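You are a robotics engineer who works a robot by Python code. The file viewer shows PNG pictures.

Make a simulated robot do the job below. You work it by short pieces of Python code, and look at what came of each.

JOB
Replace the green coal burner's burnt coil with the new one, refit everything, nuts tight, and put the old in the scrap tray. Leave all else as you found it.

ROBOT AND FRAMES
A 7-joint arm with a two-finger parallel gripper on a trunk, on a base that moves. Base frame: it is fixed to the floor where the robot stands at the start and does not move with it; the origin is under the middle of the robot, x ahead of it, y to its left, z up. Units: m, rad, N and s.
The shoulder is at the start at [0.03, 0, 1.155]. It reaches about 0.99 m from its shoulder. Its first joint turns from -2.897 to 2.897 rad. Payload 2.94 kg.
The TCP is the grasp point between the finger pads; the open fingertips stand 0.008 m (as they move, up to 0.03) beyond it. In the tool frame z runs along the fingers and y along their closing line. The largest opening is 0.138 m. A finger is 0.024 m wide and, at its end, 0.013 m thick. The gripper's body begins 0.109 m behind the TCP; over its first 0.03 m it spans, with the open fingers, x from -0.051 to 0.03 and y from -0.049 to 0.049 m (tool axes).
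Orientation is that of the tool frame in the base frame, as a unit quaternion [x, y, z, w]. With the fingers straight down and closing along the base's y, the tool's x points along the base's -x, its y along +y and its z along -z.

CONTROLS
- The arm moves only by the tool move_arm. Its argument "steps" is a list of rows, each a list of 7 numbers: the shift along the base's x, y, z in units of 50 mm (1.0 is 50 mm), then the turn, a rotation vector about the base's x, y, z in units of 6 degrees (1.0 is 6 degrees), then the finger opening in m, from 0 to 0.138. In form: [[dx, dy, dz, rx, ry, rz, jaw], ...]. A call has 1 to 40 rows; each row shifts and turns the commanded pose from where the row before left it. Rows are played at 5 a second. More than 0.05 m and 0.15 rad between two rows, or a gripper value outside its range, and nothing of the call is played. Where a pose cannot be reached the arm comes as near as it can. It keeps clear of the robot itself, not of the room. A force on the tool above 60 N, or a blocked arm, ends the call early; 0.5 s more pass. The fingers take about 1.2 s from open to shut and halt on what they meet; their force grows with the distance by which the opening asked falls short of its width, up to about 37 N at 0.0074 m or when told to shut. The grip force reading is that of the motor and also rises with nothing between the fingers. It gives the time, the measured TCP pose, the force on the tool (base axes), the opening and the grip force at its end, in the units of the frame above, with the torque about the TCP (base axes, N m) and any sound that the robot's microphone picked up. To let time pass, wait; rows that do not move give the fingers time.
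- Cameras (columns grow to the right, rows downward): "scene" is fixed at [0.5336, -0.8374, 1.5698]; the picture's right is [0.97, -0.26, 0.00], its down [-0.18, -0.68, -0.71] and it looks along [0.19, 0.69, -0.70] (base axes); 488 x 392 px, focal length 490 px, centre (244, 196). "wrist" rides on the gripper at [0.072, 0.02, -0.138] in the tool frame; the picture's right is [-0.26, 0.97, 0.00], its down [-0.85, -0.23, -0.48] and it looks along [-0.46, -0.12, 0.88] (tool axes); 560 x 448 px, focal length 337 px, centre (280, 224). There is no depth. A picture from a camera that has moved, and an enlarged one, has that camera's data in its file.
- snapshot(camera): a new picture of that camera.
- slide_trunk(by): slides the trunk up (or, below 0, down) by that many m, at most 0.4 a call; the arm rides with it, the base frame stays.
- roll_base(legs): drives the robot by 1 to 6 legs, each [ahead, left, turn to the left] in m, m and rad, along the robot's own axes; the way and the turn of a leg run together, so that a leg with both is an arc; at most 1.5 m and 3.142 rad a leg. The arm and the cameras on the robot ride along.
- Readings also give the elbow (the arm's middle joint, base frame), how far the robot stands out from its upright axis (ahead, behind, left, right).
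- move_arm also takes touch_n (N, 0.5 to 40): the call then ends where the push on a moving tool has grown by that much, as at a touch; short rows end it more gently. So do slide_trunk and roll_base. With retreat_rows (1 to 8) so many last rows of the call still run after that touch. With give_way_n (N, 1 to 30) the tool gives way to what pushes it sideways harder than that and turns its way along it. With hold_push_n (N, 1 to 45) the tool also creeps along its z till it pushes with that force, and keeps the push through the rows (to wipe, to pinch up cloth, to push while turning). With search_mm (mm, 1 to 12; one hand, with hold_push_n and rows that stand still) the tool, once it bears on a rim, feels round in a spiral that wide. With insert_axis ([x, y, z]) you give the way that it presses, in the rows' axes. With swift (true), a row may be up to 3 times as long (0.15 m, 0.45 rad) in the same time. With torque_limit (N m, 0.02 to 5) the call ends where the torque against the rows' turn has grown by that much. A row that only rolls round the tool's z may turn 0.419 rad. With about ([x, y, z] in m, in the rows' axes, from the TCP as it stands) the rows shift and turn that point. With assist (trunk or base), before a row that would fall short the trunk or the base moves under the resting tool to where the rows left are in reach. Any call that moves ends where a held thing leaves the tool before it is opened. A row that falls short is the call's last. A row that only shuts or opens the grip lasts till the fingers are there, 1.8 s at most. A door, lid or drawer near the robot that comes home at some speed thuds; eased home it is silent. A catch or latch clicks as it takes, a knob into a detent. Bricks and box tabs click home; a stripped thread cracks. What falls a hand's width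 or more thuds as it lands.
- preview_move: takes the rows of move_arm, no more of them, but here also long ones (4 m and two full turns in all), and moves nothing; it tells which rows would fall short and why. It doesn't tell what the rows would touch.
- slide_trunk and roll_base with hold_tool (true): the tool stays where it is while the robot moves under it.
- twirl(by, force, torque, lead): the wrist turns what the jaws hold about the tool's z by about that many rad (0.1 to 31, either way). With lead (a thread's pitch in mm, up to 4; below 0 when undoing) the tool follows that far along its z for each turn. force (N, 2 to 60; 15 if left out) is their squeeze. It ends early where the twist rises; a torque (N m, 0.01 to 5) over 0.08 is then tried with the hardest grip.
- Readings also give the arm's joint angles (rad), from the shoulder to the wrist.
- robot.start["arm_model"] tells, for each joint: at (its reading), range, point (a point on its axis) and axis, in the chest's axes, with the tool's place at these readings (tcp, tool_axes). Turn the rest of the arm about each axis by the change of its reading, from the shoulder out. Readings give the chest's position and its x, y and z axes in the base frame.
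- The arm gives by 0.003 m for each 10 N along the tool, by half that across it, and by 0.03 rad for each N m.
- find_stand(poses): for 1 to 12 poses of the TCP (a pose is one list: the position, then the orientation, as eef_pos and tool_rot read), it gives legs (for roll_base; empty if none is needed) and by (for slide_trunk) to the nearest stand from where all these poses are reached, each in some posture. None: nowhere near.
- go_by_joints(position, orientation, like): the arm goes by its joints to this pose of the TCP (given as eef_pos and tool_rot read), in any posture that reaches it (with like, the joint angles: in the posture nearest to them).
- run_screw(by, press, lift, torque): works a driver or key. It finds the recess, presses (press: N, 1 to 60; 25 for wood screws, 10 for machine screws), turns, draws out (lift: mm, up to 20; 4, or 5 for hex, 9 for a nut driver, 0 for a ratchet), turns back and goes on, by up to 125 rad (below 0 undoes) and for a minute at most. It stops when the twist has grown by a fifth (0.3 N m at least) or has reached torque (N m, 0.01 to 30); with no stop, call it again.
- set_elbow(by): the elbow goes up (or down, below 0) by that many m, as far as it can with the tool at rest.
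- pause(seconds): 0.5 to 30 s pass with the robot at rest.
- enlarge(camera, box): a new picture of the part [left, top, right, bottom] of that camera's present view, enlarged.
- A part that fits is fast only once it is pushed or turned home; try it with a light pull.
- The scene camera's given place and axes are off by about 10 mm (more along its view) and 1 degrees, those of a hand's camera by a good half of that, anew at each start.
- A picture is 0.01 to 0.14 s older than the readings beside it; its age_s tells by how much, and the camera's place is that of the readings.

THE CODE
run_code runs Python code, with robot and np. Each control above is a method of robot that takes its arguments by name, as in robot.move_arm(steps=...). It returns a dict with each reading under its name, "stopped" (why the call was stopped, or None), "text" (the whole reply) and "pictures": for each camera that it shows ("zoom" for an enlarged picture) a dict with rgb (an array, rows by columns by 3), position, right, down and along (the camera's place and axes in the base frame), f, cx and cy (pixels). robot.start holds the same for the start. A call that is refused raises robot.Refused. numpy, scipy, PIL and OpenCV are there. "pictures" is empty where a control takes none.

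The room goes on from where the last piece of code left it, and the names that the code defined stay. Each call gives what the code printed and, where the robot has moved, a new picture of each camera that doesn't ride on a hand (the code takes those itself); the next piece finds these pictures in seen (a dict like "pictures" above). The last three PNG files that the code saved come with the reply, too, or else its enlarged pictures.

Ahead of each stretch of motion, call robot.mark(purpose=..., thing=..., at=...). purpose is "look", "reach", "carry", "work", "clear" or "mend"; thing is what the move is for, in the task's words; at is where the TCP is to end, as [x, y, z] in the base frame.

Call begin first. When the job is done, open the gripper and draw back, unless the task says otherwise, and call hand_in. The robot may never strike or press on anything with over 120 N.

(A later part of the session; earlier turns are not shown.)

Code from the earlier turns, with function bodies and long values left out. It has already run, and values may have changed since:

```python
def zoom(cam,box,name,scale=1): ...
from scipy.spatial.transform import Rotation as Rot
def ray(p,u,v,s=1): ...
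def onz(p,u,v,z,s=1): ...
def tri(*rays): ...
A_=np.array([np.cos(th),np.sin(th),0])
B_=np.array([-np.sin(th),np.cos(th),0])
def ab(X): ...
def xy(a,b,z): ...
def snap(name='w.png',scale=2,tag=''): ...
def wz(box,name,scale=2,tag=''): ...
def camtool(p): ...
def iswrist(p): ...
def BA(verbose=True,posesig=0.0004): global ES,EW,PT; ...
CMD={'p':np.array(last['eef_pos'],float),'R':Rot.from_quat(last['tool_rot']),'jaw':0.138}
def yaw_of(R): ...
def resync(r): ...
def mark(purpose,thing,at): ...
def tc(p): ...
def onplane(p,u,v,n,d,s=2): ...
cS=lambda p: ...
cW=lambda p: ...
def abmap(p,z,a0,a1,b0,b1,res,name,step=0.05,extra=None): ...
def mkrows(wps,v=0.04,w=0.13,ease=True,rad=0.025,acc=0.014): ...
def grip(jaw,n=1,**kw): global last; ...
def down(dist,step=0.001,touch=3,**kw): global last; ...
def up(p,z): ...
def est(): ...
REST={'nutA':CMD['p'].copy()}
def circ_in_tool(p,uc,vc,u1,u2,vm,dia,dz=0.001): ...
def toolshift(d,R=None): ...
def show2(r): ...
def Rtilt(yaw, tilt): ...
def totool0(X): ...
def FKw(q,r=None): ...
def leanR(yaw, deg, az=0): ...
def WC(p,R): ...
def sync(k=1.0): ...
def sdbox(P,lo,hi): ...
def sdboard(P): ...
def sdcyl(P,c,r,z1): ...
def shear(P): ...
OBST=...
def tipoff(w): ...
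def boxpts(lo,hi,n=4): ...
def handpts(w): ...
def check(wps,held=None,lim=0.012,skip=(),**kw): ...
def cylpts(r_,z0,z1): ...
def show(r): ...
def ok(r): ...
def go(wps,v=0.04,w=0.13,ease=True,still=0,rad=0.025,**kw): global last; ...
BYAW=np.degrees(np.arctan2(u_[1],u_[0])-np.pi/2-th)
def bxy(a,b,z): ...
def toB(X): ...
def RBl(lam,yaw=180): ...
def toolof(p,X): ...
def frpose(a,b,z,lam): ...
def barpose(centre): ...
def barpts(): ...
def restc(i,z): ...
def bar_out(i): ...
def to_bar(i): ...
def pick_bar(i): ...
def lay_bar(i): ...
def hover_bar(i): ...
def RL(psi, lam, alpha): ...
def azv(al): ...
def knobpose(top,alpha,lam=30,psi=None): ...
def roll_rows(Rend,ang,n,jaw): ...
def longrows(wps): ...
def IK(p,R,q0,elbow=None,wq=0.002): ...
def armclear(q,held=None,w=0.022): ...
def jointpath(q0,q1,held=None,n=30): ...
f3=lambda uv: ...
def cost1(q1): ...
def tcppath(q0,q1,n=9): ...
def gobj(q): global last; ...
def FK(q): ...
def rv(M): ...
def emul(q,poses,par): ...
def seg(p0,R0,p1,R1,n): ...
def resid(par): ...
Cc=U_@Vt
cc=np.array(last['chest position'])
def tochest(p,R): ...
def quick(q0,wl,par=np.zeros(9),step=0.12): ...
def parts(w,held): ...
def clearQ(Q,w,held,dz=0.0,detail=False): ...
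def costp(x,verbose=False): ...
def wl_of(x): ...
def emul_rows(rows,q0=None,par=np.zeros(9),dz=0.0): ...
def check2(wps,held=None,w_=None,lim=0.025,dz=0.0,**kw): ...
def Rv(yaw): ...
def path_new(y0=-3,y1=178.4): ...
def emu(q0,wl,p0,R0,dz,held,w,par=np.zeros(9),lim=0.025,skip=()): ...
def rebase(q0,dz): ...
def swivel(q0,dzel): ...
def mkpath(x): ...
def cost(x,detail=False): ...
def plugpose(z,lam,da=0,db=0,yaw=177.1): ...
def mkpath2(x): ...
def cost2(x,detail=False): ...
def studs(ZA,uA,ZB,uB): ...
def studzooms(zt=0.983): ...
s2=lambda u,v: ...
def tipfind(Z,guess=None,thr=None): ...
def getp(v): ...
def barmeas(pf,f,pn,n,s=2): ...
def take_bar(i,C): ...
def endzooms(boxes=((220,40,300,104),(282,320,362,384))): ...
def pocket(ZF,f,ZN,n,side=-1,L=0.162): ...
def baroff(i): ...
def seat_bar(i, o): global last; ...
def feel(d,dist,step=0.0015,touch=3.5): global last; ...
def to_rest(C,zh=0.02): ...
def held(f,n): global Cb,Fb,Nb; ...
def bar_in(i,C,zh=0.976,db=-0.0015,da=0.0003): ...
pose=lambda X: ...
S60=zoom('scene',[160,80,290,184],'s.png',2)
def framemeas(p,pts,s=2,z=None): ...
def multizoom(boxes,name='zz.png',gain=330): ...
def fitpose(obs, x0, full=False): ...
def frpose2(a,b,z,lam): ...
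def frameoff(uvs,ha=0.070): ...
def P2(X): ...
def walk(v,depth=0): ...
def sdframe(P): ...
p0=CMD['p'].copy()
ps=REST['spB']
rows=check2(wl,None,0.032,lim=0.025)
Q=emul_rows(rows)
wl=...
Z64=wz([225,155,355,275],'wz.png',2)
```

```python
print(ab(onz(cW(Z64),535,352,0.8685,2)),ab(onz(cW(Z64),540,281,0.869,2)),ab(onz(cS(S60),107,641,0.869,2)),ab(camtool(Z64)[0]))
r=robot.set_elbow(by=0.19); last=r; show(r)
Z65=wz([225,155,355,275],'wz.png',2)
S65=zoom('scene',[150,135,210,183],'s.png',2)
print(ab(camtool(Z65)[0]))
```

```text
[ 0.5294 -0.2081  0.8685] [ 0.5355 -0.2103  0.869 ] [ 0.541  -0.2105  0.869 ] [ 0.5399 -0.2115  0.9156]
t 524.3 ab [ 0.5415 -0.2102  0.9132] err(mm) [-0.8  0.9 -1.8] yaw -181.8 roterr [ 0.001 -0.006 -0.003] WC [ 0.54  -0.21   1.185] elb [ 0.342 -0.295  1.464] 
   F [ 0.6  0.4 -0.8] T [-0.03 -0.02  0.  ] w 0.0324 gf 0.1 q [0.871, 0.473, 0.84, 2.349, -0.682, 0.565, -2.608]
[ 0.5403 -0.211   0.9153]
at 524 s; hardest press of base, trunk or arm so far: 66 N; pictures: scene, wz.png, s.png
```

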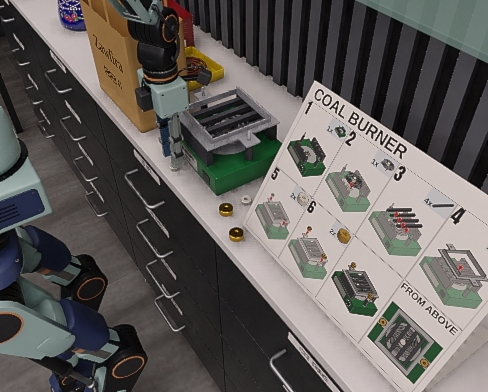

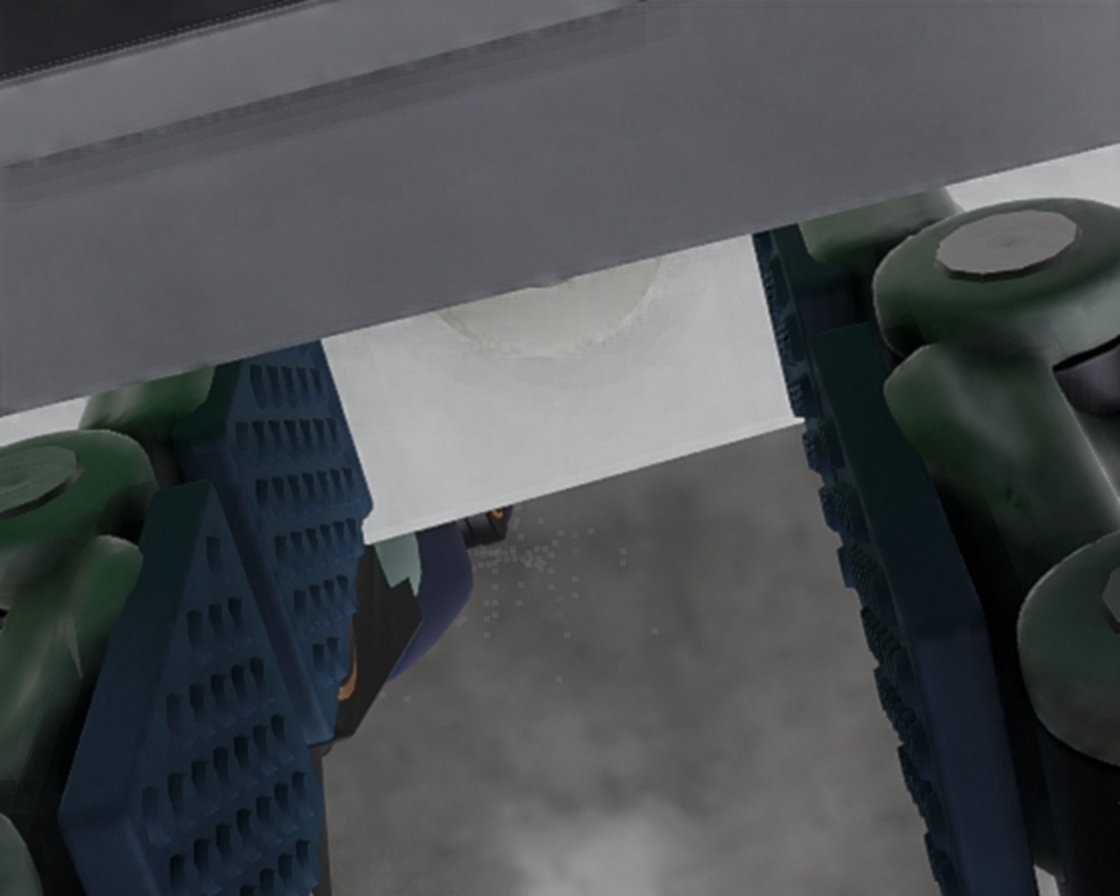

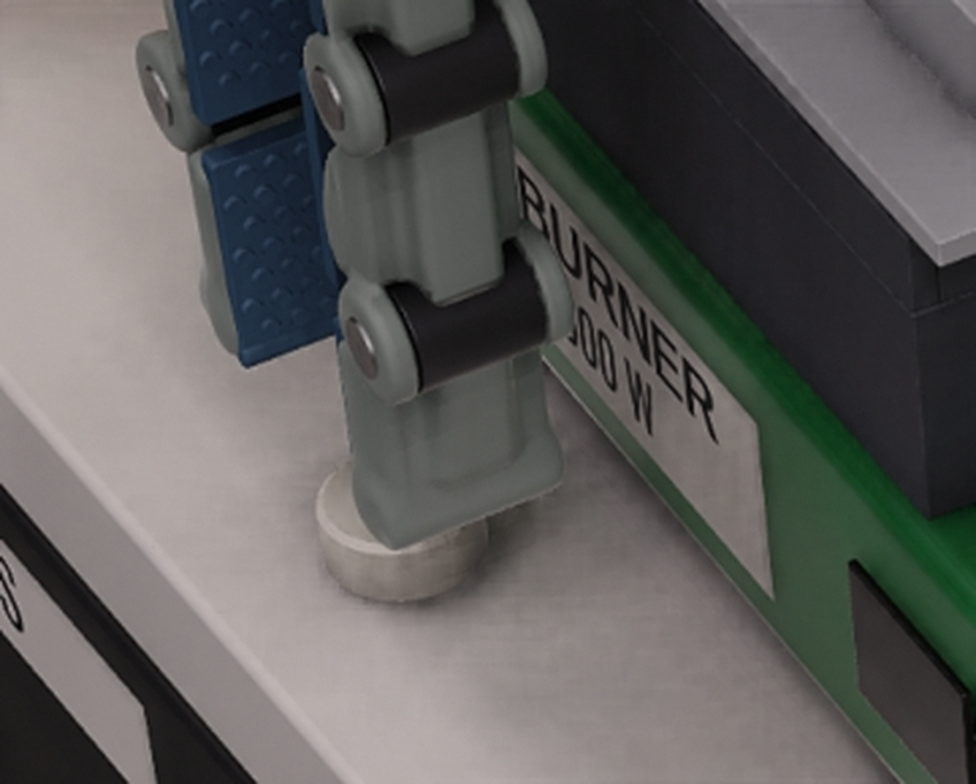

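```python
e,_=est(); print(ab(e))
d=xy(0.5405,-0.2105,0.891)-e
r=go([(CMD['p']+d*[0.7,0.7,1],None,0.030,0.007)])
if ok(r): r=grip(0.0175,2)
CMD['w']=0.022
print(ab(est()[0]))
p1,R1=up(PT['nutB'],1.022),leanR(90,2.3)
SPP=cylpts(0.011,0.021,0.031)
p0=CMD['p'].copy()
wl=[(p0+[0,0,0.03],None,None,0.012),(up(p0,1.0),Rv(165),None,0.035),(xy(0.57,-0.185,1.036),leanR(135,1.5),None,0.035),(xy(0.65,-0.143,1.032),leanR(95,3),None,0.03),(p1-0.0012*A_,leanR(90,2.5),None,0.01)]
rows=check2(wl,SPP,0.022,lim=0.025)
```

```text
[ 0.5408 -0.2107  0.9145]
t 525.5 ab [ 0.5428 -0.2095  0.8909] err(mm) [ 0.7  1.4 -0.6] yaw -181.8 roterr [ 0.003 -0.004 -0.003] WC [ 0.542 -0.21   1.163] elb [ 0.365 -0.3    1.452] 
   F [-0.4  0.8  0.1] T [ 0.03  0.01 -0.01] w 0.0304 gf 0.2 q [0.792, 0.531, 0.754, 2.349, -0.773, 0.517, -2.527]
t 526.2 ab [ 0.5428 -0.2094  0.8908] err(mm) [ 0.7  1.5 -0.7] yaw -181.8 roterr [ 0.003 -0.004 -0.003] WC [ 0.542 -0.21   1.163] elb [ 0.365 -0.3    1.452] 
   F [0.4 0.4 0. ] T [ 0.03 -0.    0.02] w 0.0222 gf 17.7 q [0.792, 0.531, 0.754, 2.349, -0.773, 0.517, -2.527]
   > mean force: [0.27, 0.2, -0.02]
[ 0.5421 -0.2099  0.8915]
17 rows q [ 0.53  0.42  0.73  1.92 -0.37  0.89 -1.2 ] elb [ 0.365 -0.235  1.478] minq2 0.20 dq 0.09 {'fore-shelf': (10, 16), 'link7-shelf': (15, 16), 'WC-shelf': (10, 16), 'held-base': (16, 0), 'knuckle-base': (10, 0), 'finger-base': (13, 3), 'held-fwall': (19, 5), 'knuckle-fwall': (12, 3), 'finger-fwall': (13, 5), 'held-studB': (5, 16), 'finger-studB': (10, 16), 'held-counter': (7, 0), 'finger-counter': (8, 0), 'held-frame': (19, 6), 'knuckle-frame': (14, 3), 'finger-frame': (14, 5)}
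17 rows q [ 0.61  0.45  0.84  1.92 -0.43  0.91 -1.14] elb [ 0.367 -0.25   1.473] minq2 0.23 dq 0.09 {'fore-shelf': (10, 16), 'link7-shelf': (15, 16), 'WC-shelf': (10, 16), 'held-base': (16, 0), 'knuckle-base': (10, 0), 'finger-base': (13, 3), 'held-fwall': (19, 5), 'knuckle-fwall': (12, 3), 'finger-fwall': (13, 5), 'held-studB': (5, 16), 'finger-studB': (10, 16), 'held-counter': (7, 0), 'finger-counter': (8, 0), 'held-frame': (19, 6), 'knuckle-frame': (14, 3), 'finger-frame': (14, 5)}
every row is in reach
at 526 s; hardest press of base, trunk or arm so far: 66 N; pictures: scene
```

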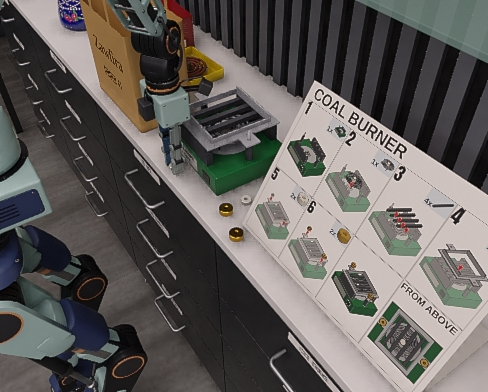

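```python
SPB=np.array([0,0,0.0325])   # spacer bottom in tool frame
def partpose(stud,z,R,Pt): return up(PT[stud],z)-R.apply(Pt),R
wl=[(p0+[0,0,0.03]-0.001*A_,None,None,0.012),(up(p0,1.0)-0.002*A_,Rv(165),None,0.035),(xy(0.57,-0.185,1.038),leanR(135,1.5),None,0.035),(xy(0.65,-0.143,1.036),leanR(95,3.3),None,0.03),partpose('nutB',0.992,leanR(90,2.8),SPB)+(None,0.006)]
rows=check2(wl,SPP,0.022,lim=0.02)
mark('carry','first spacer onto the left stud',up(PT['nutB'],0.995))
r=go(wl,still=2)
Z66=wz([225,155,355,275],'wz.png',2)
W66=snap('w.png',2)
S66=zoom('scene',[180,72,230,112],'s.png',2)
```

```text
19 rows q [ 0.54  0.41  0.74  1.93 -0.37  0.89 -1.2 ] elb [ 0.362 -0.235  1.479] minq2 0.19 dq 0.08 {'fore-shelf': (12, 18), 'link7-shelf': (16, 18), 'WC-shelf': (12, 18), 'held-base': (16, 0), 'knuckle-base': (10, 0), 'finger-base': (14, 0), 'knuckle-fwall': (13, 3), 'finger-fwall': (15, 5), 'held-studB': (7, 18), 'finger-studB': (11, 18), 'held-counter': (7, 0), 'finger-counter': (8, 0), 'knuckle-frame': (15, 4), 'finger-frame': (16, 5)}
19 rows q [ 0.62  0.45  0.85  1.93 -0.44  0.9  -1.14] elb [ 0.365 -0.25   1.474] minq2 0.22 dq 0.08 {'fore-shelf': (12, 18), 'link7-shelf': (16, 18), 'WC-shelf': (12, 18), 'held-base': (16, 0), 'knuckle-base': (10, 0), 'finger-base': (14, 0), 'knuckle-fwall': (13, 3), 'finger-fwall': (15, 5), 'held-studB': (7, 18), 'finger-studB': (11, 18), 'held-counter': (7, 0), 'finger-counter': (8, 0), 'knuckle-frame': (15, 4), 'finger-frame': (16, 5)}
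every row is in reach
t 530.5 ab [ 0.661  -0.1393  1.0235] err(mm) [ 0.5  0.7 -1. ] yaw 90.0 roterr [ 0.001 -0.005 -0.001] WC [ 0.646 -0.139  1.295] elb [ 0.359 -0.235  1.479] 
   F [-0.8 -0.4 -1. ] T [ 0.01 -0.   -0.03] w 0.0222 gf 17.8 q [0.534, 0.407, 0.737, 1.927, -0.363, 0.881, -1.197]
   > mean force: [0.48, -0.11, -0.15]
at 531 s; hardest press of base, trunk or arm so far: 66 N; pictures: scene, wz.png, w.png, s.png
```

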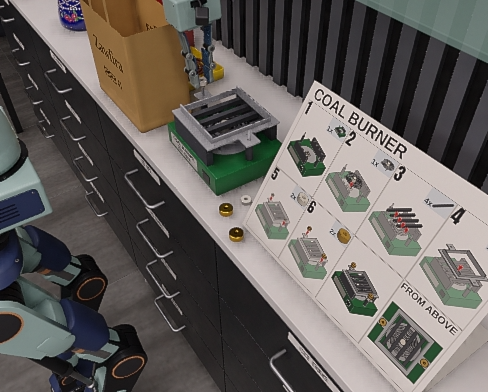

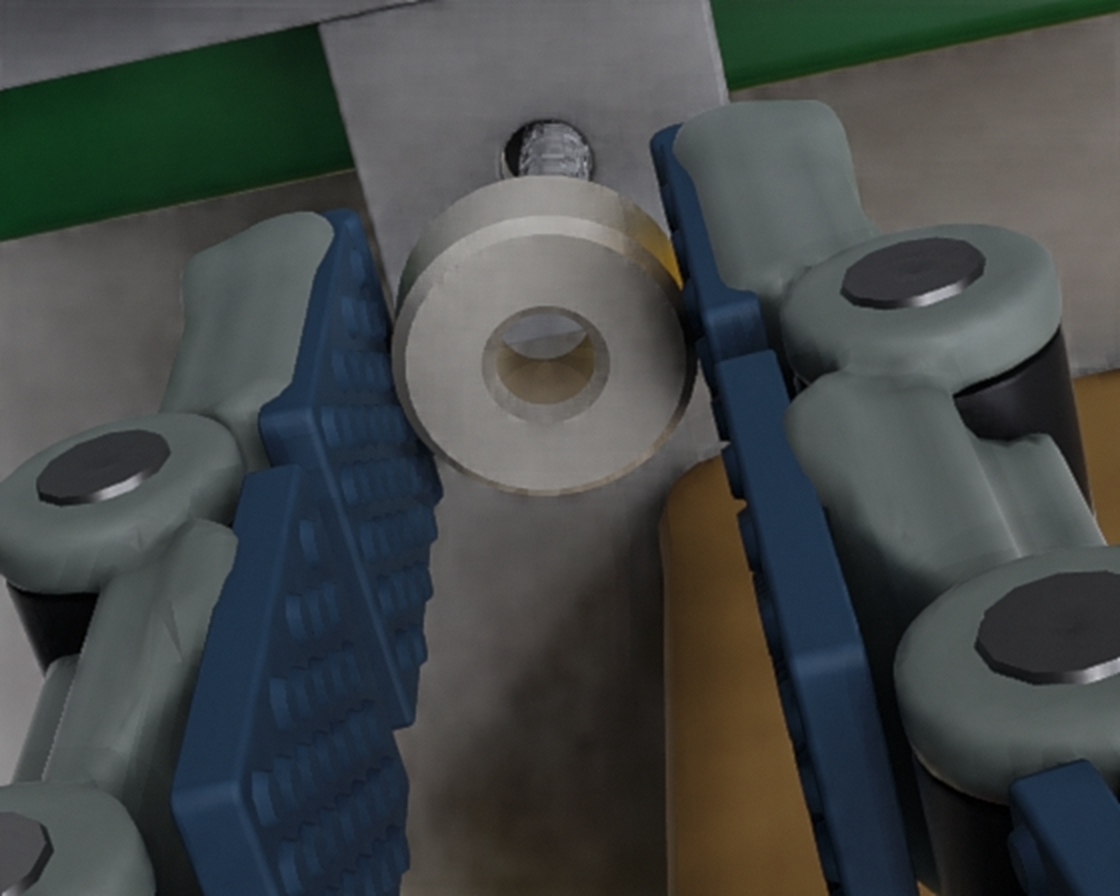

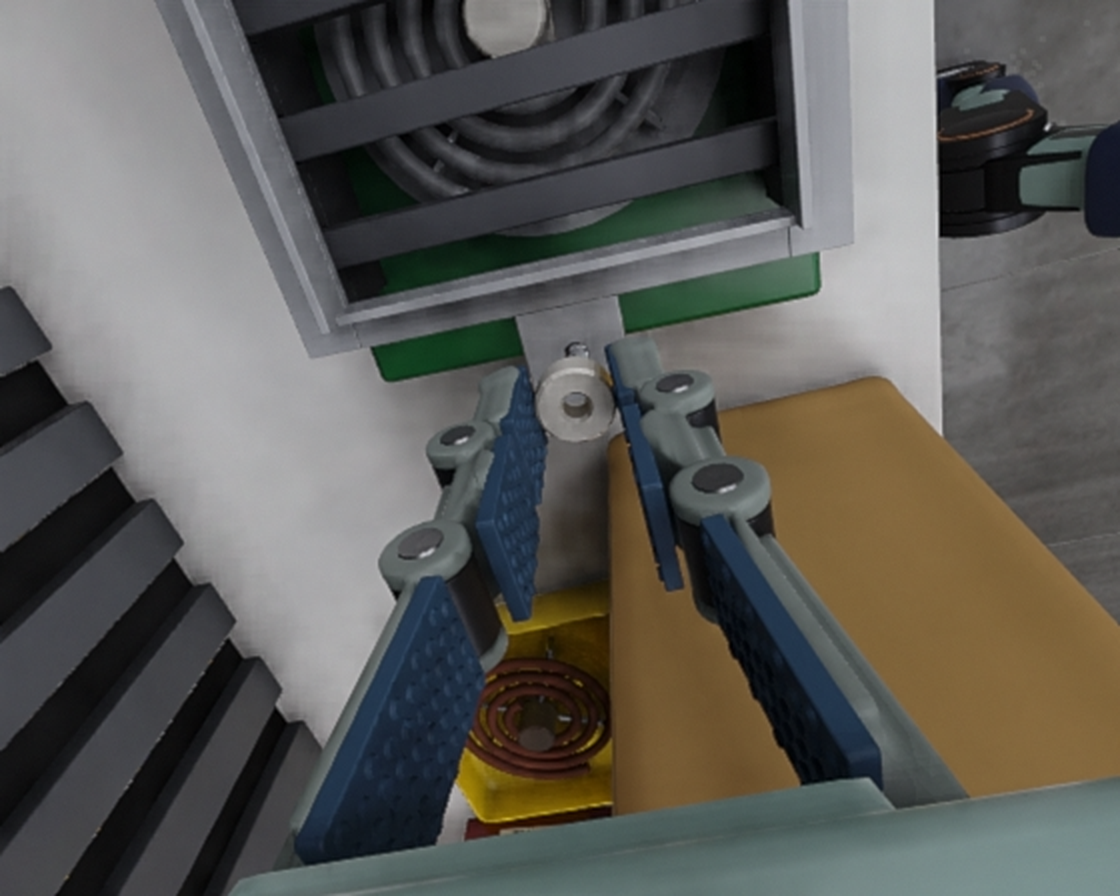

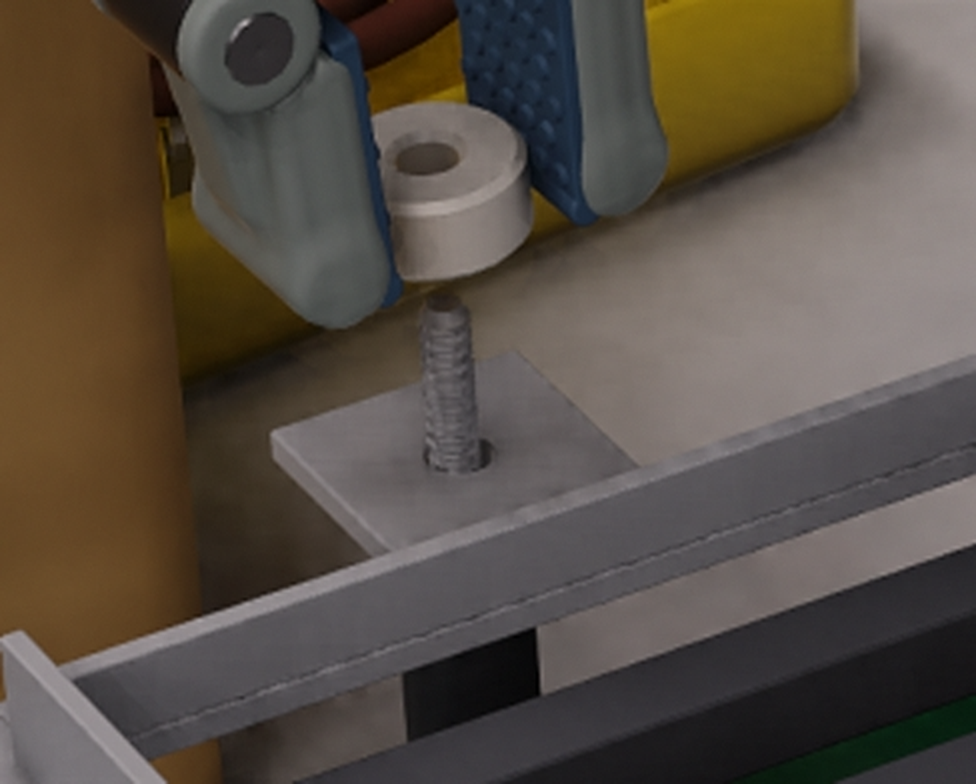

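```python
Xs,res=tri(ray(cW(Z66),546,363,2),ray(cS(S66),427,156,2)); print('spacer top',ab(Xs),res,'tool',np.round(toolof(Z66,Xs)*1e3,1))
Xb,res=tri(ray(cW(Z66),555,160,2),ray(cS(S66),453,457,2)); print('stud base',ab(Xb),res)
print('stud tip scene',ab(onz(cS(S66),443,302,Xb[2]+0.020,2)))
t,Rm=camtool(Z66); Xbot=Xs+Rm[:,2]*0.010; print('bottom',ab(Xbot),'off',np.round(ab(Xb-Xbot)*1e3,1))
```

```text
spacer top [ 0.6613 -0.1396  1.0021] [0.0001, 0.0001] tool [-0.5 -0.  21.9]
stud base [ 0.6616 -0.1402  0.9636] [0.0002, 0.0002]
stud tip scene [ 0.6617 -0.1399  0.9836]
bottom [ 0.6618 -0.1395  0.9921] off [ -0.3  -0.7 -28.5]
at 531 s; hardest press of base, trunk or arm so far: 66 N; pictures: none, as the robot has not moved
```

```python
def slide_on(d,dist,touch=3.0,rot=None,about=None,n_slow=9,step0=0.0012,step=0.002):
    global last
    j=float(CMD['jaw']); steps=[step0]*n_slow; rem=dist-sum(steps)
    nf=max(0,int((rem-0.006)/step)); steps+=[step]*nf; rem=dist-sum(steps); steps+=[0.0012]*int(np.ceil(rem/0.0012))
    rows=[];p=CMD['p'].copy();R=CMD['R']; P=np.zeros(3) if about is None else about
    poses=[]
    for i,s in enumerate(steps):
        dp=np.array([0,0,-s])+(np.array(d) if i==0 else 0); rv_=np.zeros(3)
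        if rot is not None and i<8: rv_=np.array(rot)/8
        R2=Rot.from_rotvec(rv_)*R; dp=dp+R.apply(P)-R2.apply(P); p=p+dp; R=R2; poses.append((p,R))
        rows.append([float(x) for x in list(dp/0.05)+list(np.degrees(rv_)/6)+[j]])
    r=robot.move_arm(steps=rows,touch_n=touch); last=r
    if r['stopped']:
        import re
        k=int(re.search(r'row (\d+)',r['text']).group(1)); p,R=poses[min(k,len(poses))-1]
    CMD['p']=p.copy(); CMD['R']=R; show(r)
    if r['stopped']: CMD['p'][2]=est()[0][2]
    return r
SPT=toolof(Z66,Xs)
r=slide_on(xy(-0.0001,-0.0006,0),0.032,rot=B_*np.radians(0.6),about=SPT+[0,0,0.005])
Z67=wz([225,155,355,275],'wz.png',2); t,Rm=camtool(Z67); print('spacer top',ab(t+Rm@SPT))
S67=zoom('scene',[180,72,230,112],'s.png',2)
```

```text
t 533.2 ab [ 0.6607 -0.1393  1.0122] err(mm) [0.  1.3 2.5] yaw 90.0 roterr [-0.002 -0.004 -0.001] WC [ 0.649 -0.139  1.284] elb [ 0.369 -0.238  1.472] 
   F [ 1.1 -0.7  0.3] T [-0.03  0.01  0.01] w 0.0222 gf 17.7 q [0.517, 0.433, 0.723, 1.925, -0.38, 0.878, -1.183]
   > stopped in row 11: the force on the tool changed by as much as was asked; the commanded pose now lies on the row's line, as far along as the tool got
spacer top [ 0.6608 -0.1384  0.9903]
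at 533 s; hardest press of base, trunk or arm so far: 66 N; pictures: scene, wz.png, s.png
```

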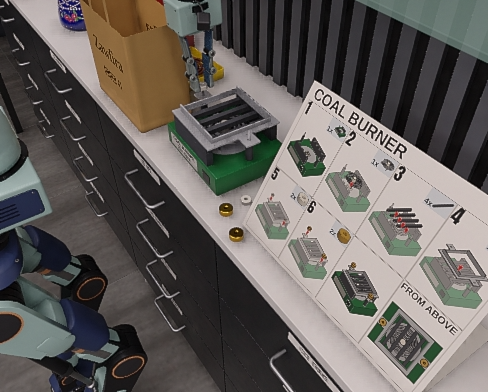

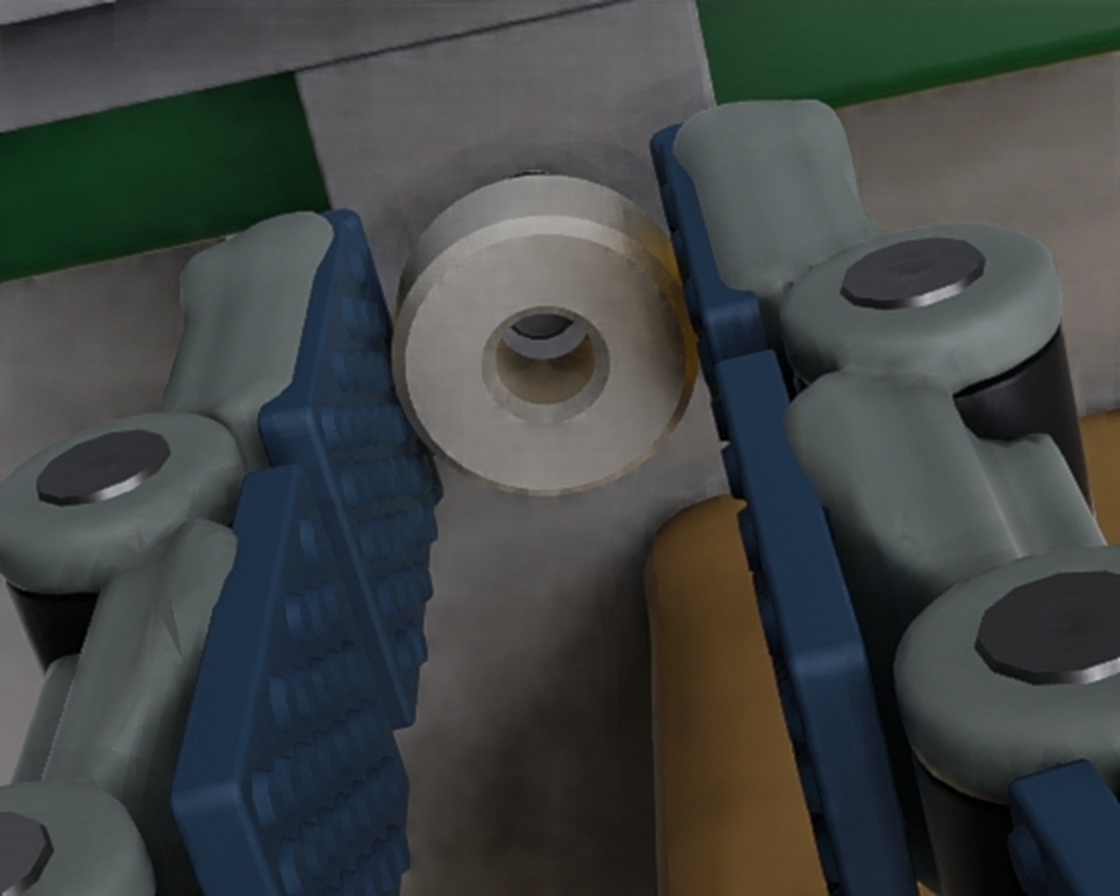

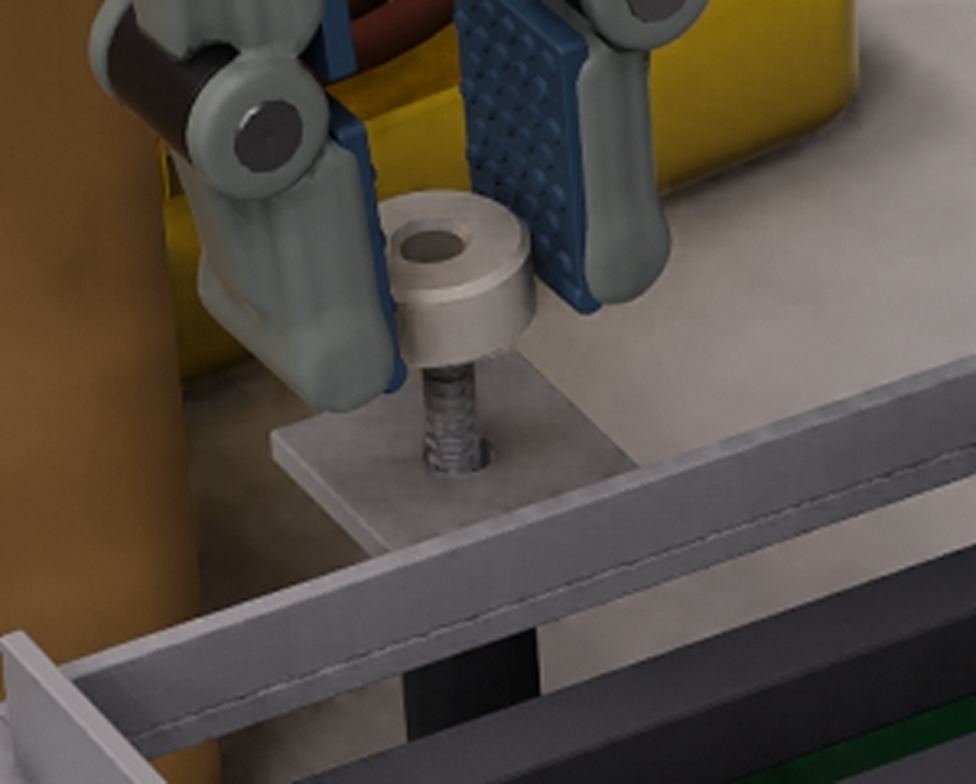

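```python
Xs2,res=tri(ray(cW(Z67),546,363,2),ray(cS(S67),432,243,2)); print('spacer top',ab(Xs2),res)
t,Rm=camtool(Z67); print('bottom',ab(Xs2+Rm[:,2]*0.01))
# stud tip seen through the hole: far edge of the flat at (541,339); and the tab hole's near edge at (533,172)
for z in (0.9825,0.9835): print(z,'flat edge',ab(onz(cW(Z67),541,339,z,2)),'hole edge',ab(onz(cW(Z67),533,171,z-0.02,2)),'before',ab(onz(cW(Z66),548,119,0.9636,2)))
print('tab corners now',ab(onz(cW(Z67),296,74,0.9625,2)),'before',ab(onz(cW(Z66),319,25,0.9636,2)))
print('tool now',ab(t+Rm@SPT))
```

```text
spacer top [ 0.6611 -0.1388  0.9908] [0.0003, 0.0003]
bottom [ 0.6615 -0.1388  0.9808]
0.9825 flat edge [ 0.6618 -0.1369  0.9825] hole edge [ 0.6615 -0.1426  0.9625] before [ 0.6614 -0.144   0.9636]
0.9835 flat edge [ 0.6617 -0.1373  0.9835] hole edge [ 0.6613 -0.1429  0.9635] before [ 0.6614 -0.144   0.9636]
tab corners now [ 0.6777 -0.155   0.9625] before [ 0.6779 -0.1564  0.9636]
tool now [ 0.6608 -0.1384  0.9903]
at 533 s; hardest press of base, trunk or arm so far: 66 N; pictures: none, as the robot has not moved
```

```python
r=slide_on(xy(0.0003,-0.0007,0),0.021,touch=4.5,n_slow=4)
Z68=wz([225,155,355,275],'wz.png',2); t,Rm=camtool(Z68); print('spacer top',ab(t+Rm@SPT))
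S68=zoom('scene',[180,72,230,112],'s.png',2)
```

```text
t 536.6 ab [ 0.6612 -0.1399  0.995 ] err(mm) [0.3 1.3 3.6] yaw 90.0 roterr [-0.002 -0.004 -0.001] WC [ 0.65  -0.139  1.267] elb [ 0.378 -0.236  1.468] 
   F [ 0.4 -0.4  1. ] T [-0.01  0.03 -0.02] w 0.0222 gf 17.6 q [0.501, 0.461, 0.7, 1.943, -0.407, 0.838, -1.164]
   > stopped in row 14: the force on the tool changed by as much as was asked; the commanded pose now lies on the row's line, as far along as the tool got
spacer top [ 0.6621 -0.1397  0.9736]
at 537 s; hardest press of base, trunk or arm so far: 66 N; pictures: scene, wz.png, s.png
```

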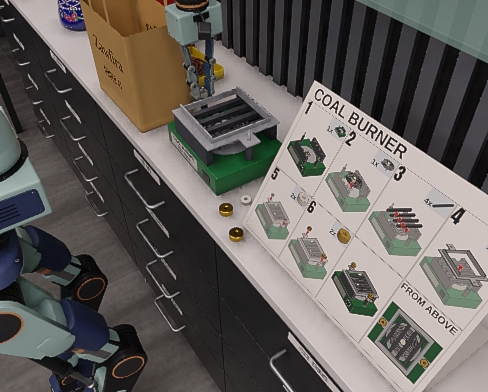

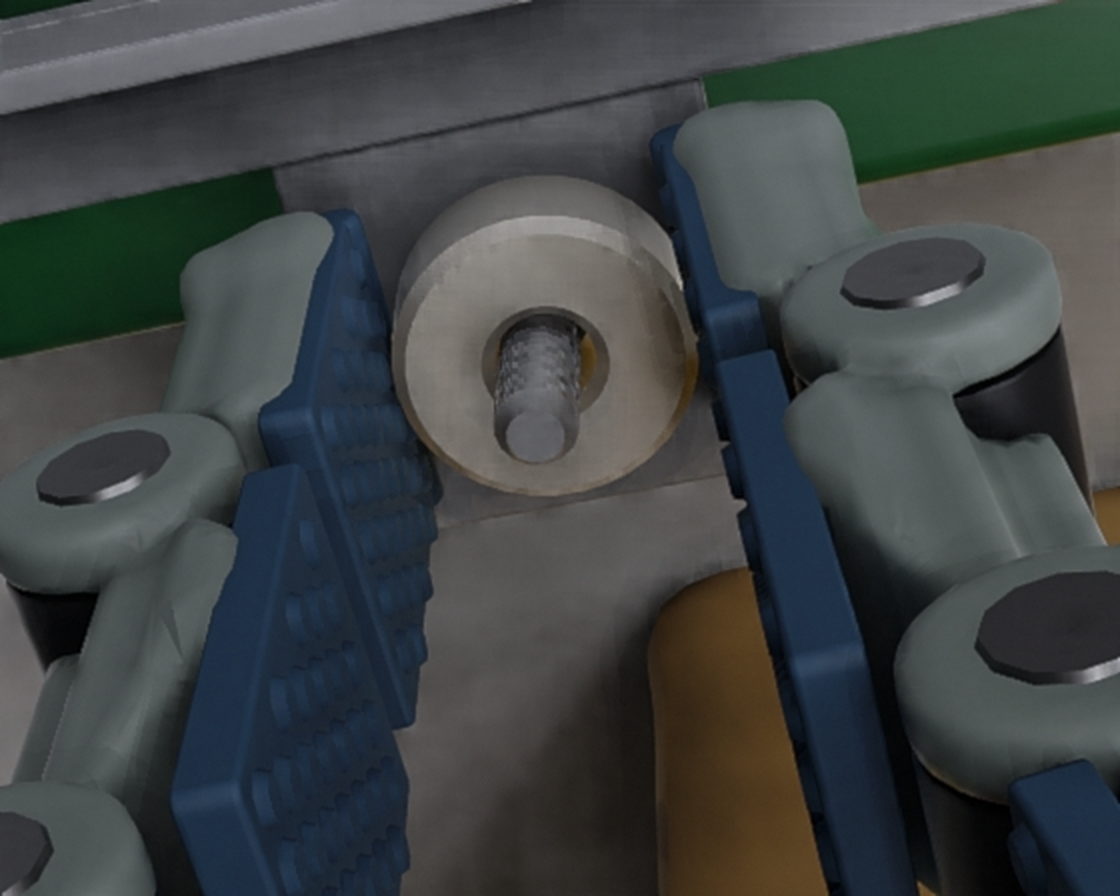

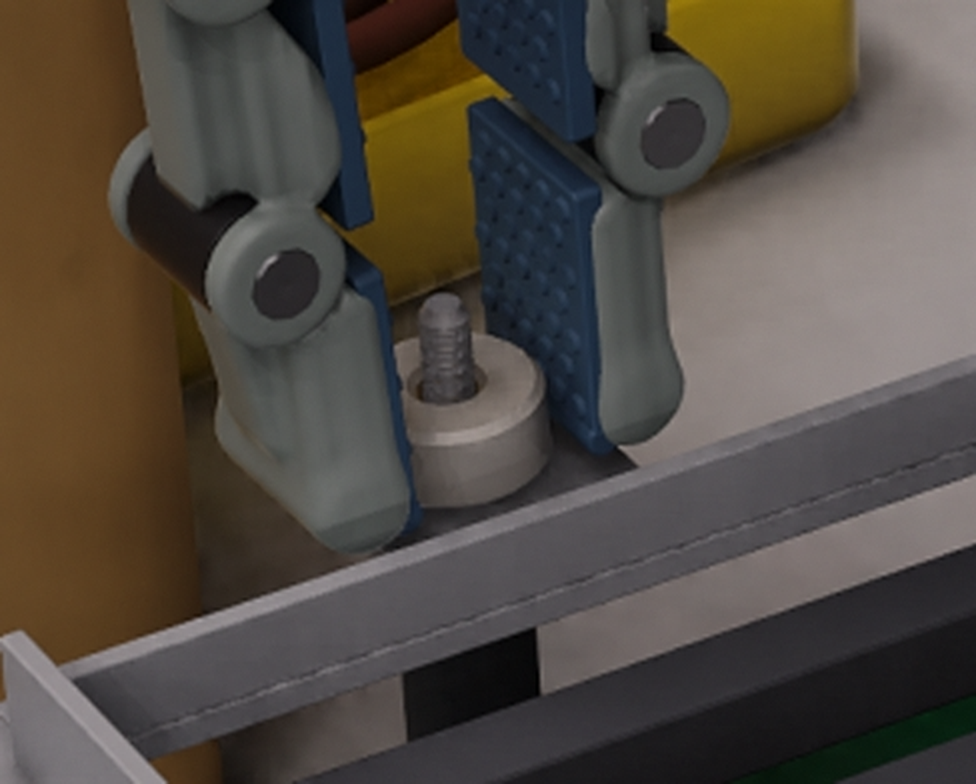

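```python
p0=CMD['p'].copy(); ps=REST['spA']; print(ab(ps))
OBST['spB']=lambda P:sdcyl(P,[0.662,-0.14],0.011,0.973)
wl=[(p0+[0,0,0.028]-0.001*A_,leanR(90,3),0.032,0.012),(xy(0.635,-0.20,1.035),leanR(90,1.5),0.032,0.035),(xy(0.61,-0.378,1.025),Rv(90),0.032,0.04),(up(ps,0.96),Rv(90),0.032,0.03),(up(ps,0.915),Rv(90),0.032,0.02)]
rows=check2(wl,None,0.032,lim=0.025)
```

```text
[ 0.6125 -0.3817  0.8903]
14 rows q [ 0.9   0.63  0.53  1.93 -0.48  0.71 -1.66] elb [ 0.365 -0.343  1.434] minq2 0.34 dq 0.05 {'fore-shelf': (13, 1), 'link7-shelf': (19, 1), 'WC-shelf': (13, 1), 'body-board': (17, 13), 'knuckle-base': (22, 13), 'finger-base': (23, 12), 'finger-studA': (16, 7), 'finger-studB': (12, 2), 'knuckle-frame': (22, 11), 'finger-frame': (7, 0), 'finger-spB': (5, 0)}
14 rows q [ 0.87  0.62  0.49  1.93 -0.44  0.7  -1.7 ] elb [ 0.368 -0.336  1.436] minq2 0.34 dq 0.05 {'fore-shelf': (13, 1), 'link7-shelf': (19, 1), 'WC-shelf': (13, 1), 'body-board': (17, 13), 'knuckle-base': (22, 13), 'finger-base': (23, 12), 'finger-studA': (16, 7), 'finger-studB': (12, 2), 'knuckle-frame': (22, 11), 'finger-frame': (7, 0), 'finger-spB': (5, 0)}
every row is in reach
at 537 s; hardest press of base, trunk or arm so far: 66 N; pictures: scene
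```

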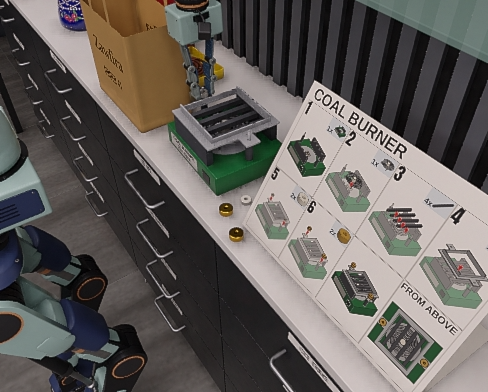

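```python
mark('clear','first spacer, fitted',p0+[0,0,0.028])
r=grip(0.032)
mark('reach','second spacer',ps)
r=go(wl,still=1); CMD['w']=0.032
Z69=wz([225,155,355,275],'wz.png',2)
S69=zoom('scene',[160,72,290,176],'s.png',2)
```

```text
t 537.2 ab [ 0.6596 -0.1412  0.9948] err(mm) [-1.3  0.1 -0.5] yaw 90.0 roterr [-0.002 -0.004 -0.001] WC [ 0.648 -0.14   1.267] elb [ 0.38  -0.238  1.467] 
   F [-0.7 -0.6  0.2] T [0.   0.01 0.03] w 0.0323 gf 0.2 q [0.503, 0.459, 0.702, 1.946, -0.407, 0.836, -1.166]
   > mean force: [0.17, -0.23, 0.25]
t 540.5 ab [ 0.612  -0.3792  0.9144] err(mm) [-0.4  2.5 -0.6] yaw 90.0 roterr [ 0.    -0.003  0.001] WC [ 0.611 -0.379  1.186] elb [ 0.363 -0.341  1.433] 
   F [ 0.5  0.8 -0.2] T [ 0.02  0.   -0.02] w 0.0323 gf 0.0 q [0.906, 0.616, 0.532, 1.941, -0.466, 0.705, -1.672]
at 541 s; hardest press of base, trunk or arm so far: 66 N; pictures: scene, wz.png, s.png
```

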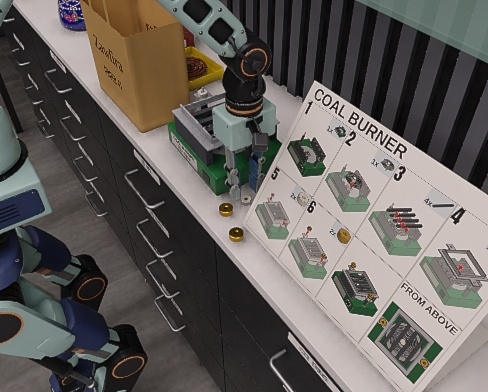

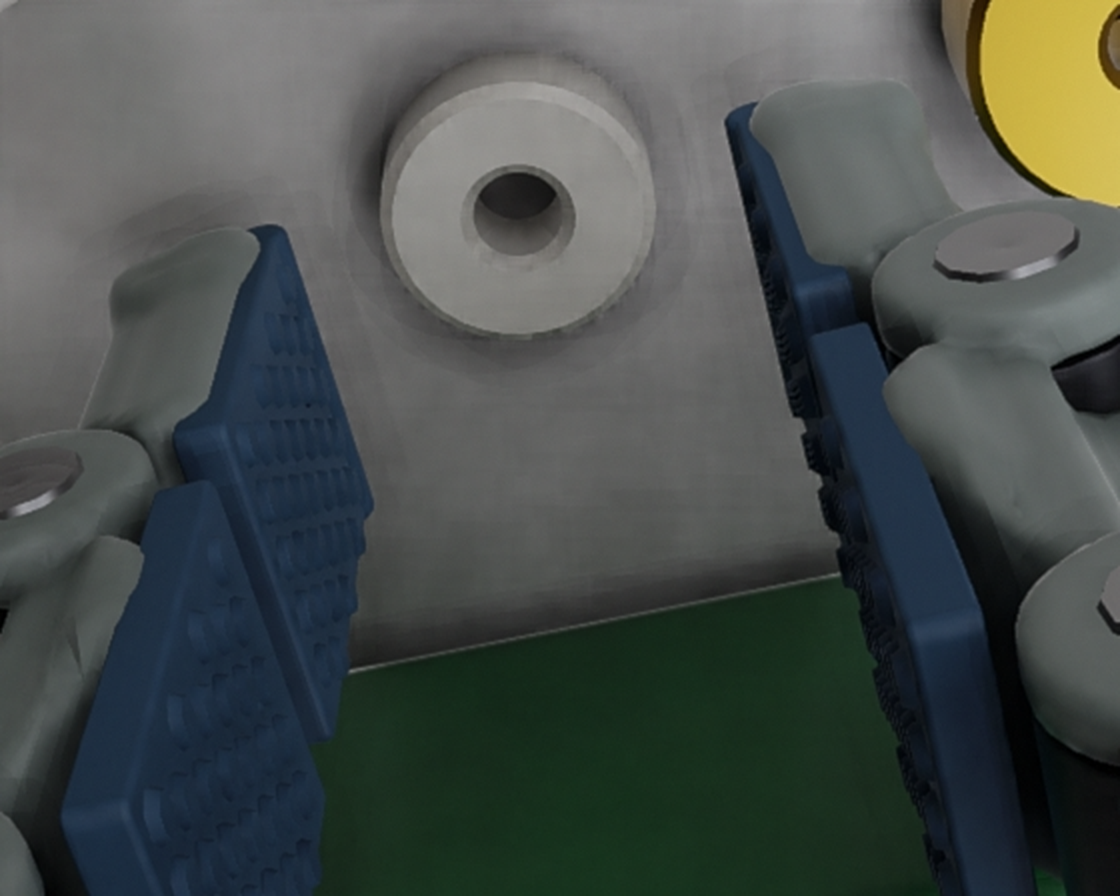

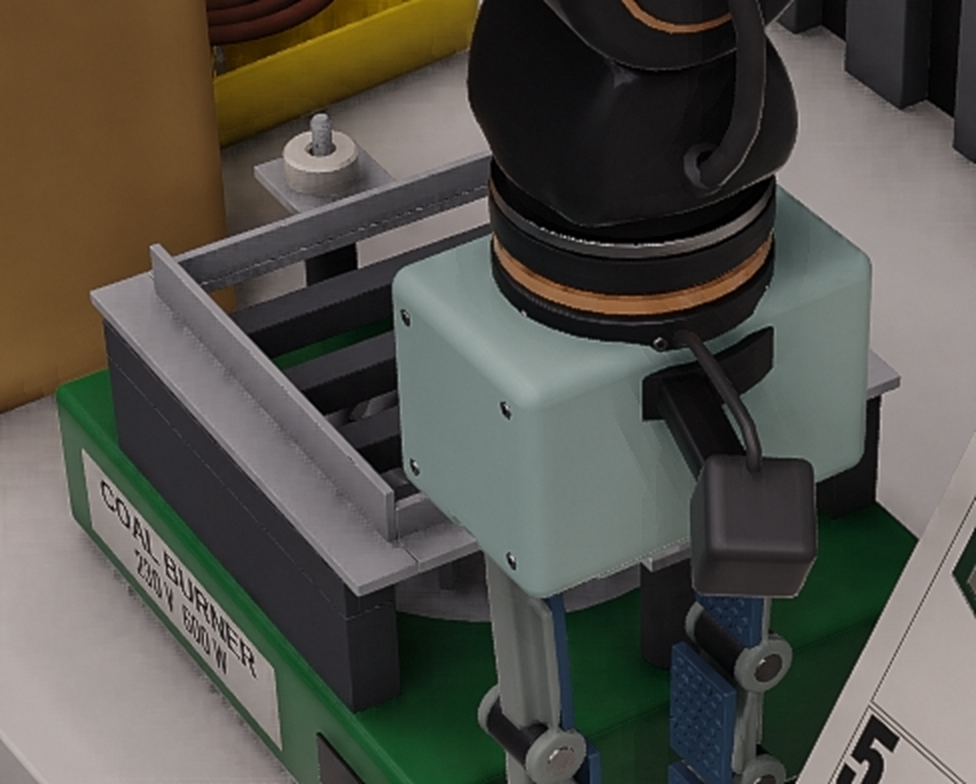

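```python
X=onz(cW(Z69),518,217,0.869,2); t,Rm=camtool(Z69); print(ab(X),ab(t))
d=up(X,0.891)-t
r=go([(CMD['p']+d*[0.8,0.8,0.45],None,0.031,0.007),(CMD['p']+d*[0.8,0.8,1],None,0.030,0.007)])
if ok(r): r=grip(0.0175,2)
CMD['w']=0.022
Z70=wz([225,155,355,275],'wz.png',2); t,Rm=camtool(Z70); print(ab(t))
p0=CMD['p'].copy()
wl=[(p0+[0,0,0.03],None,None,0.012),(up(p0,1.0)+0.004*B_,None,None,0.035),(xy(0.63,-0.355,1.036),leanR(90,0.7),None,0.03),(xy(0.655,-0.329,1.034),leanR(90,0.7),None,0.02),partpose('nutA',0.990,leanR(90,0.5),SPB)+(None,0.005)]
rows=check2(wl,SPP,0.022,lim=0.02,rad=0.015)
```

```text
[ 0.6119 -0.3832  0.869 ] [ 0.6104 -0.3817  0.9148]
t 541.8 ab [ 0.6119 -0.3809  0.8903] err(mm) [-1.7  2.  -0.9] yaw 90.0 roterr [-0.002  0.001  0.001] WC [ 0.612 -0.381  1.162] elb [ 0.376 -0.347  1.42 ] 
   F [-0.8  0.3 -0.4] T [-0.03  0.03  0.02] w 0.0296 gf 0.1 q [0.871, 0.667, 0.494, 1.937, -0.503, 0.663, -1.641]
t 543.0 ab [ 0.6119 -0.381   0.8903] err(mm) [-1.8  1.9 -0.9] yaw 90.0 roterr [-0.002  0.001  0.001] WC [ 0.612 -0.381  1.162] elb [ 0.376 -0.347  1.42 ] 
   F [0.2 0.2 0.9] T [0.   0.01 0.03] w 0.022 gf 17.9 q [0.871, 0.667, 0.494, 1.937, -0.503, 0.663, -1.641]
   > mean force: [0.07, 0.1, 0.03]
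[ 0.6122 -0.382   0.891 ]
12 rows q [ 0.85  0.48  0.65  1.8  -0.35  0.96 -1.63] elb [ 0.348 -0.298  1.466] minq2 0.43 dq 0.03 {'fore-shelf': (8, 11), 'link7-shelf': (14, 11), 'WC-shelf': (8, 11), 'body-board': (16, 0), 'knuckle-base': (20, 0), 'held-studA': (5, 11), 'finger-studA': (10, 11), 'held-counter': (6, 0), 'finger-counter': (7, 0), 'finger-frame': (20, 11)}
12 rows q [ 0.89  0.5   0.71  1.8  -0.38  0.97 -1.6 ] elb [ 0.346 -0.306  1.463] minq2 0.44 dq 0.03 {'fore-shelf': (8, 11), 'link7-shelf': (14, 11), 'WC-shelf': (8, 11), 'body-board': (16, 0), 'knuckle-base': (20, 0), 'held-studA': (5, 11), 'finger-studA': (10, 11), 'held-counter': (6, 0), 'finger-counter': (7, 0), 'finger-frame': (20, 11)}
every row is in reach
at 543 s; hardest press of base, trunk or arm so far: 66 N; pictures: scene, wz.png
```

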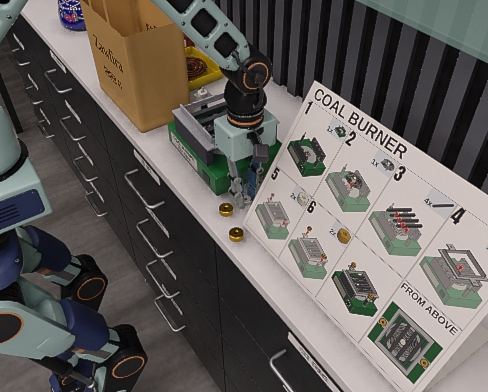

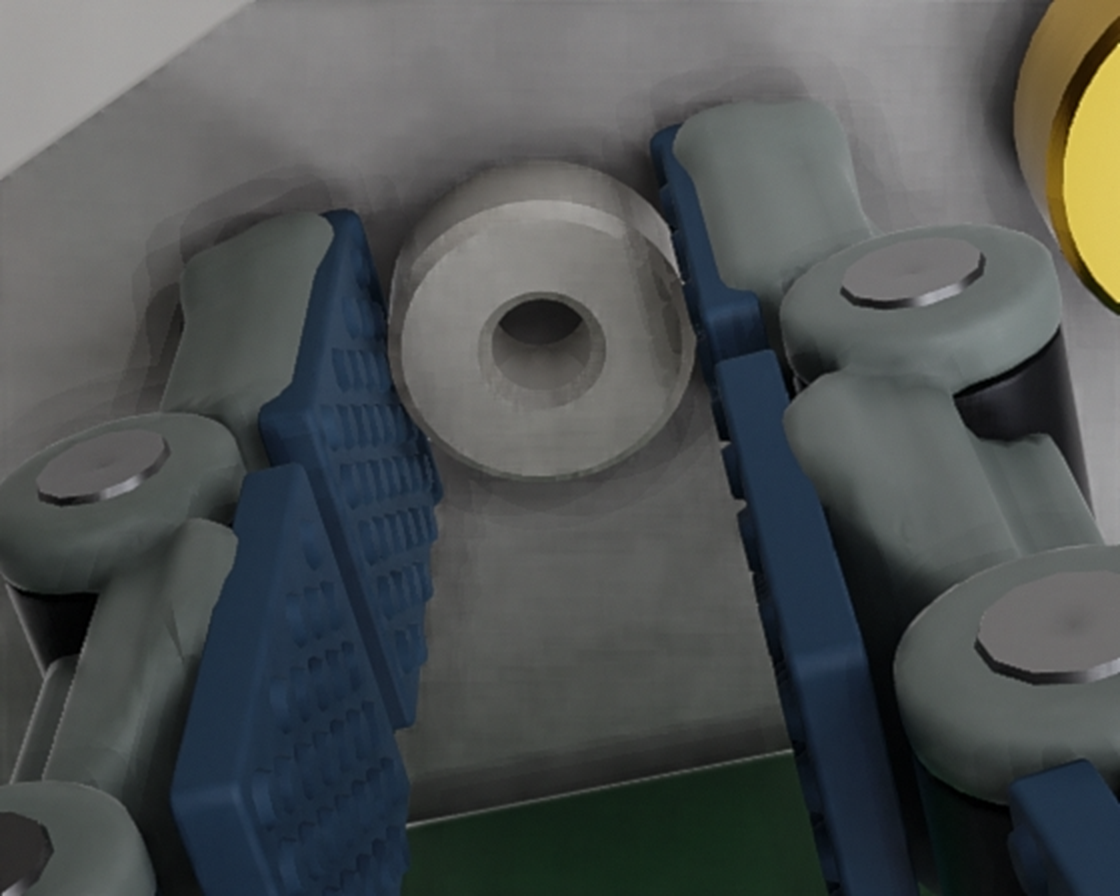

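```python
SPT=toolof(Z70,onz(cW(Z70),542,349,0.869,2)); print(SPT); SPB=SPT+[0,0,0.010]
wl=[(p0+[0,0,0.03],None,None,0.012),(up(p0,1.0)+0.004*B_,None,None,0.035),(xy(0.63,-0.355,1.036),leanR(90,1.2),None,0.03),(xy(0.654,-0.329,1.034),leanR(90,1.5),None,0.02),partpose('nutA',0.9905,leanR(90,1.2),SPB)+(None,0.005)]
mark('carry','second spacer onto the right stud',up(PT['nutA'],0.995))
r=go(wl,still=2,rad=0.015)
Z71=wz([225,155,355,275],'wz.png',2)
S71=zoom('scene',[225,108,275,148],'s.png',2)
```

```text
[ 0.0006 -0.0001  0.022 ]
t 545.9 ab [ 0.656  -0.3272  1.024 ] err(mm) [0.1 0.2 1.5] yaw 90.0 roterr [-0.001 -0.006  0.001] WC [ 0.649 -0.326  1.296] elb [ 0.343 -0.293  1.47 ] 
   F [-0.7 -0.1  0.4] T [ 0.01 -0.    0.01] w 0.022 gf 17.5 q [0.845, 0.459, 0.642, 1.822, -0.33, 0.941, -1.642]
   > mean force: [0.5, -0.2, -0.17]
at 546 s; hardest press of base, trunk or arm so far: 66 N; pictures: scene, wz.png, s.png
```

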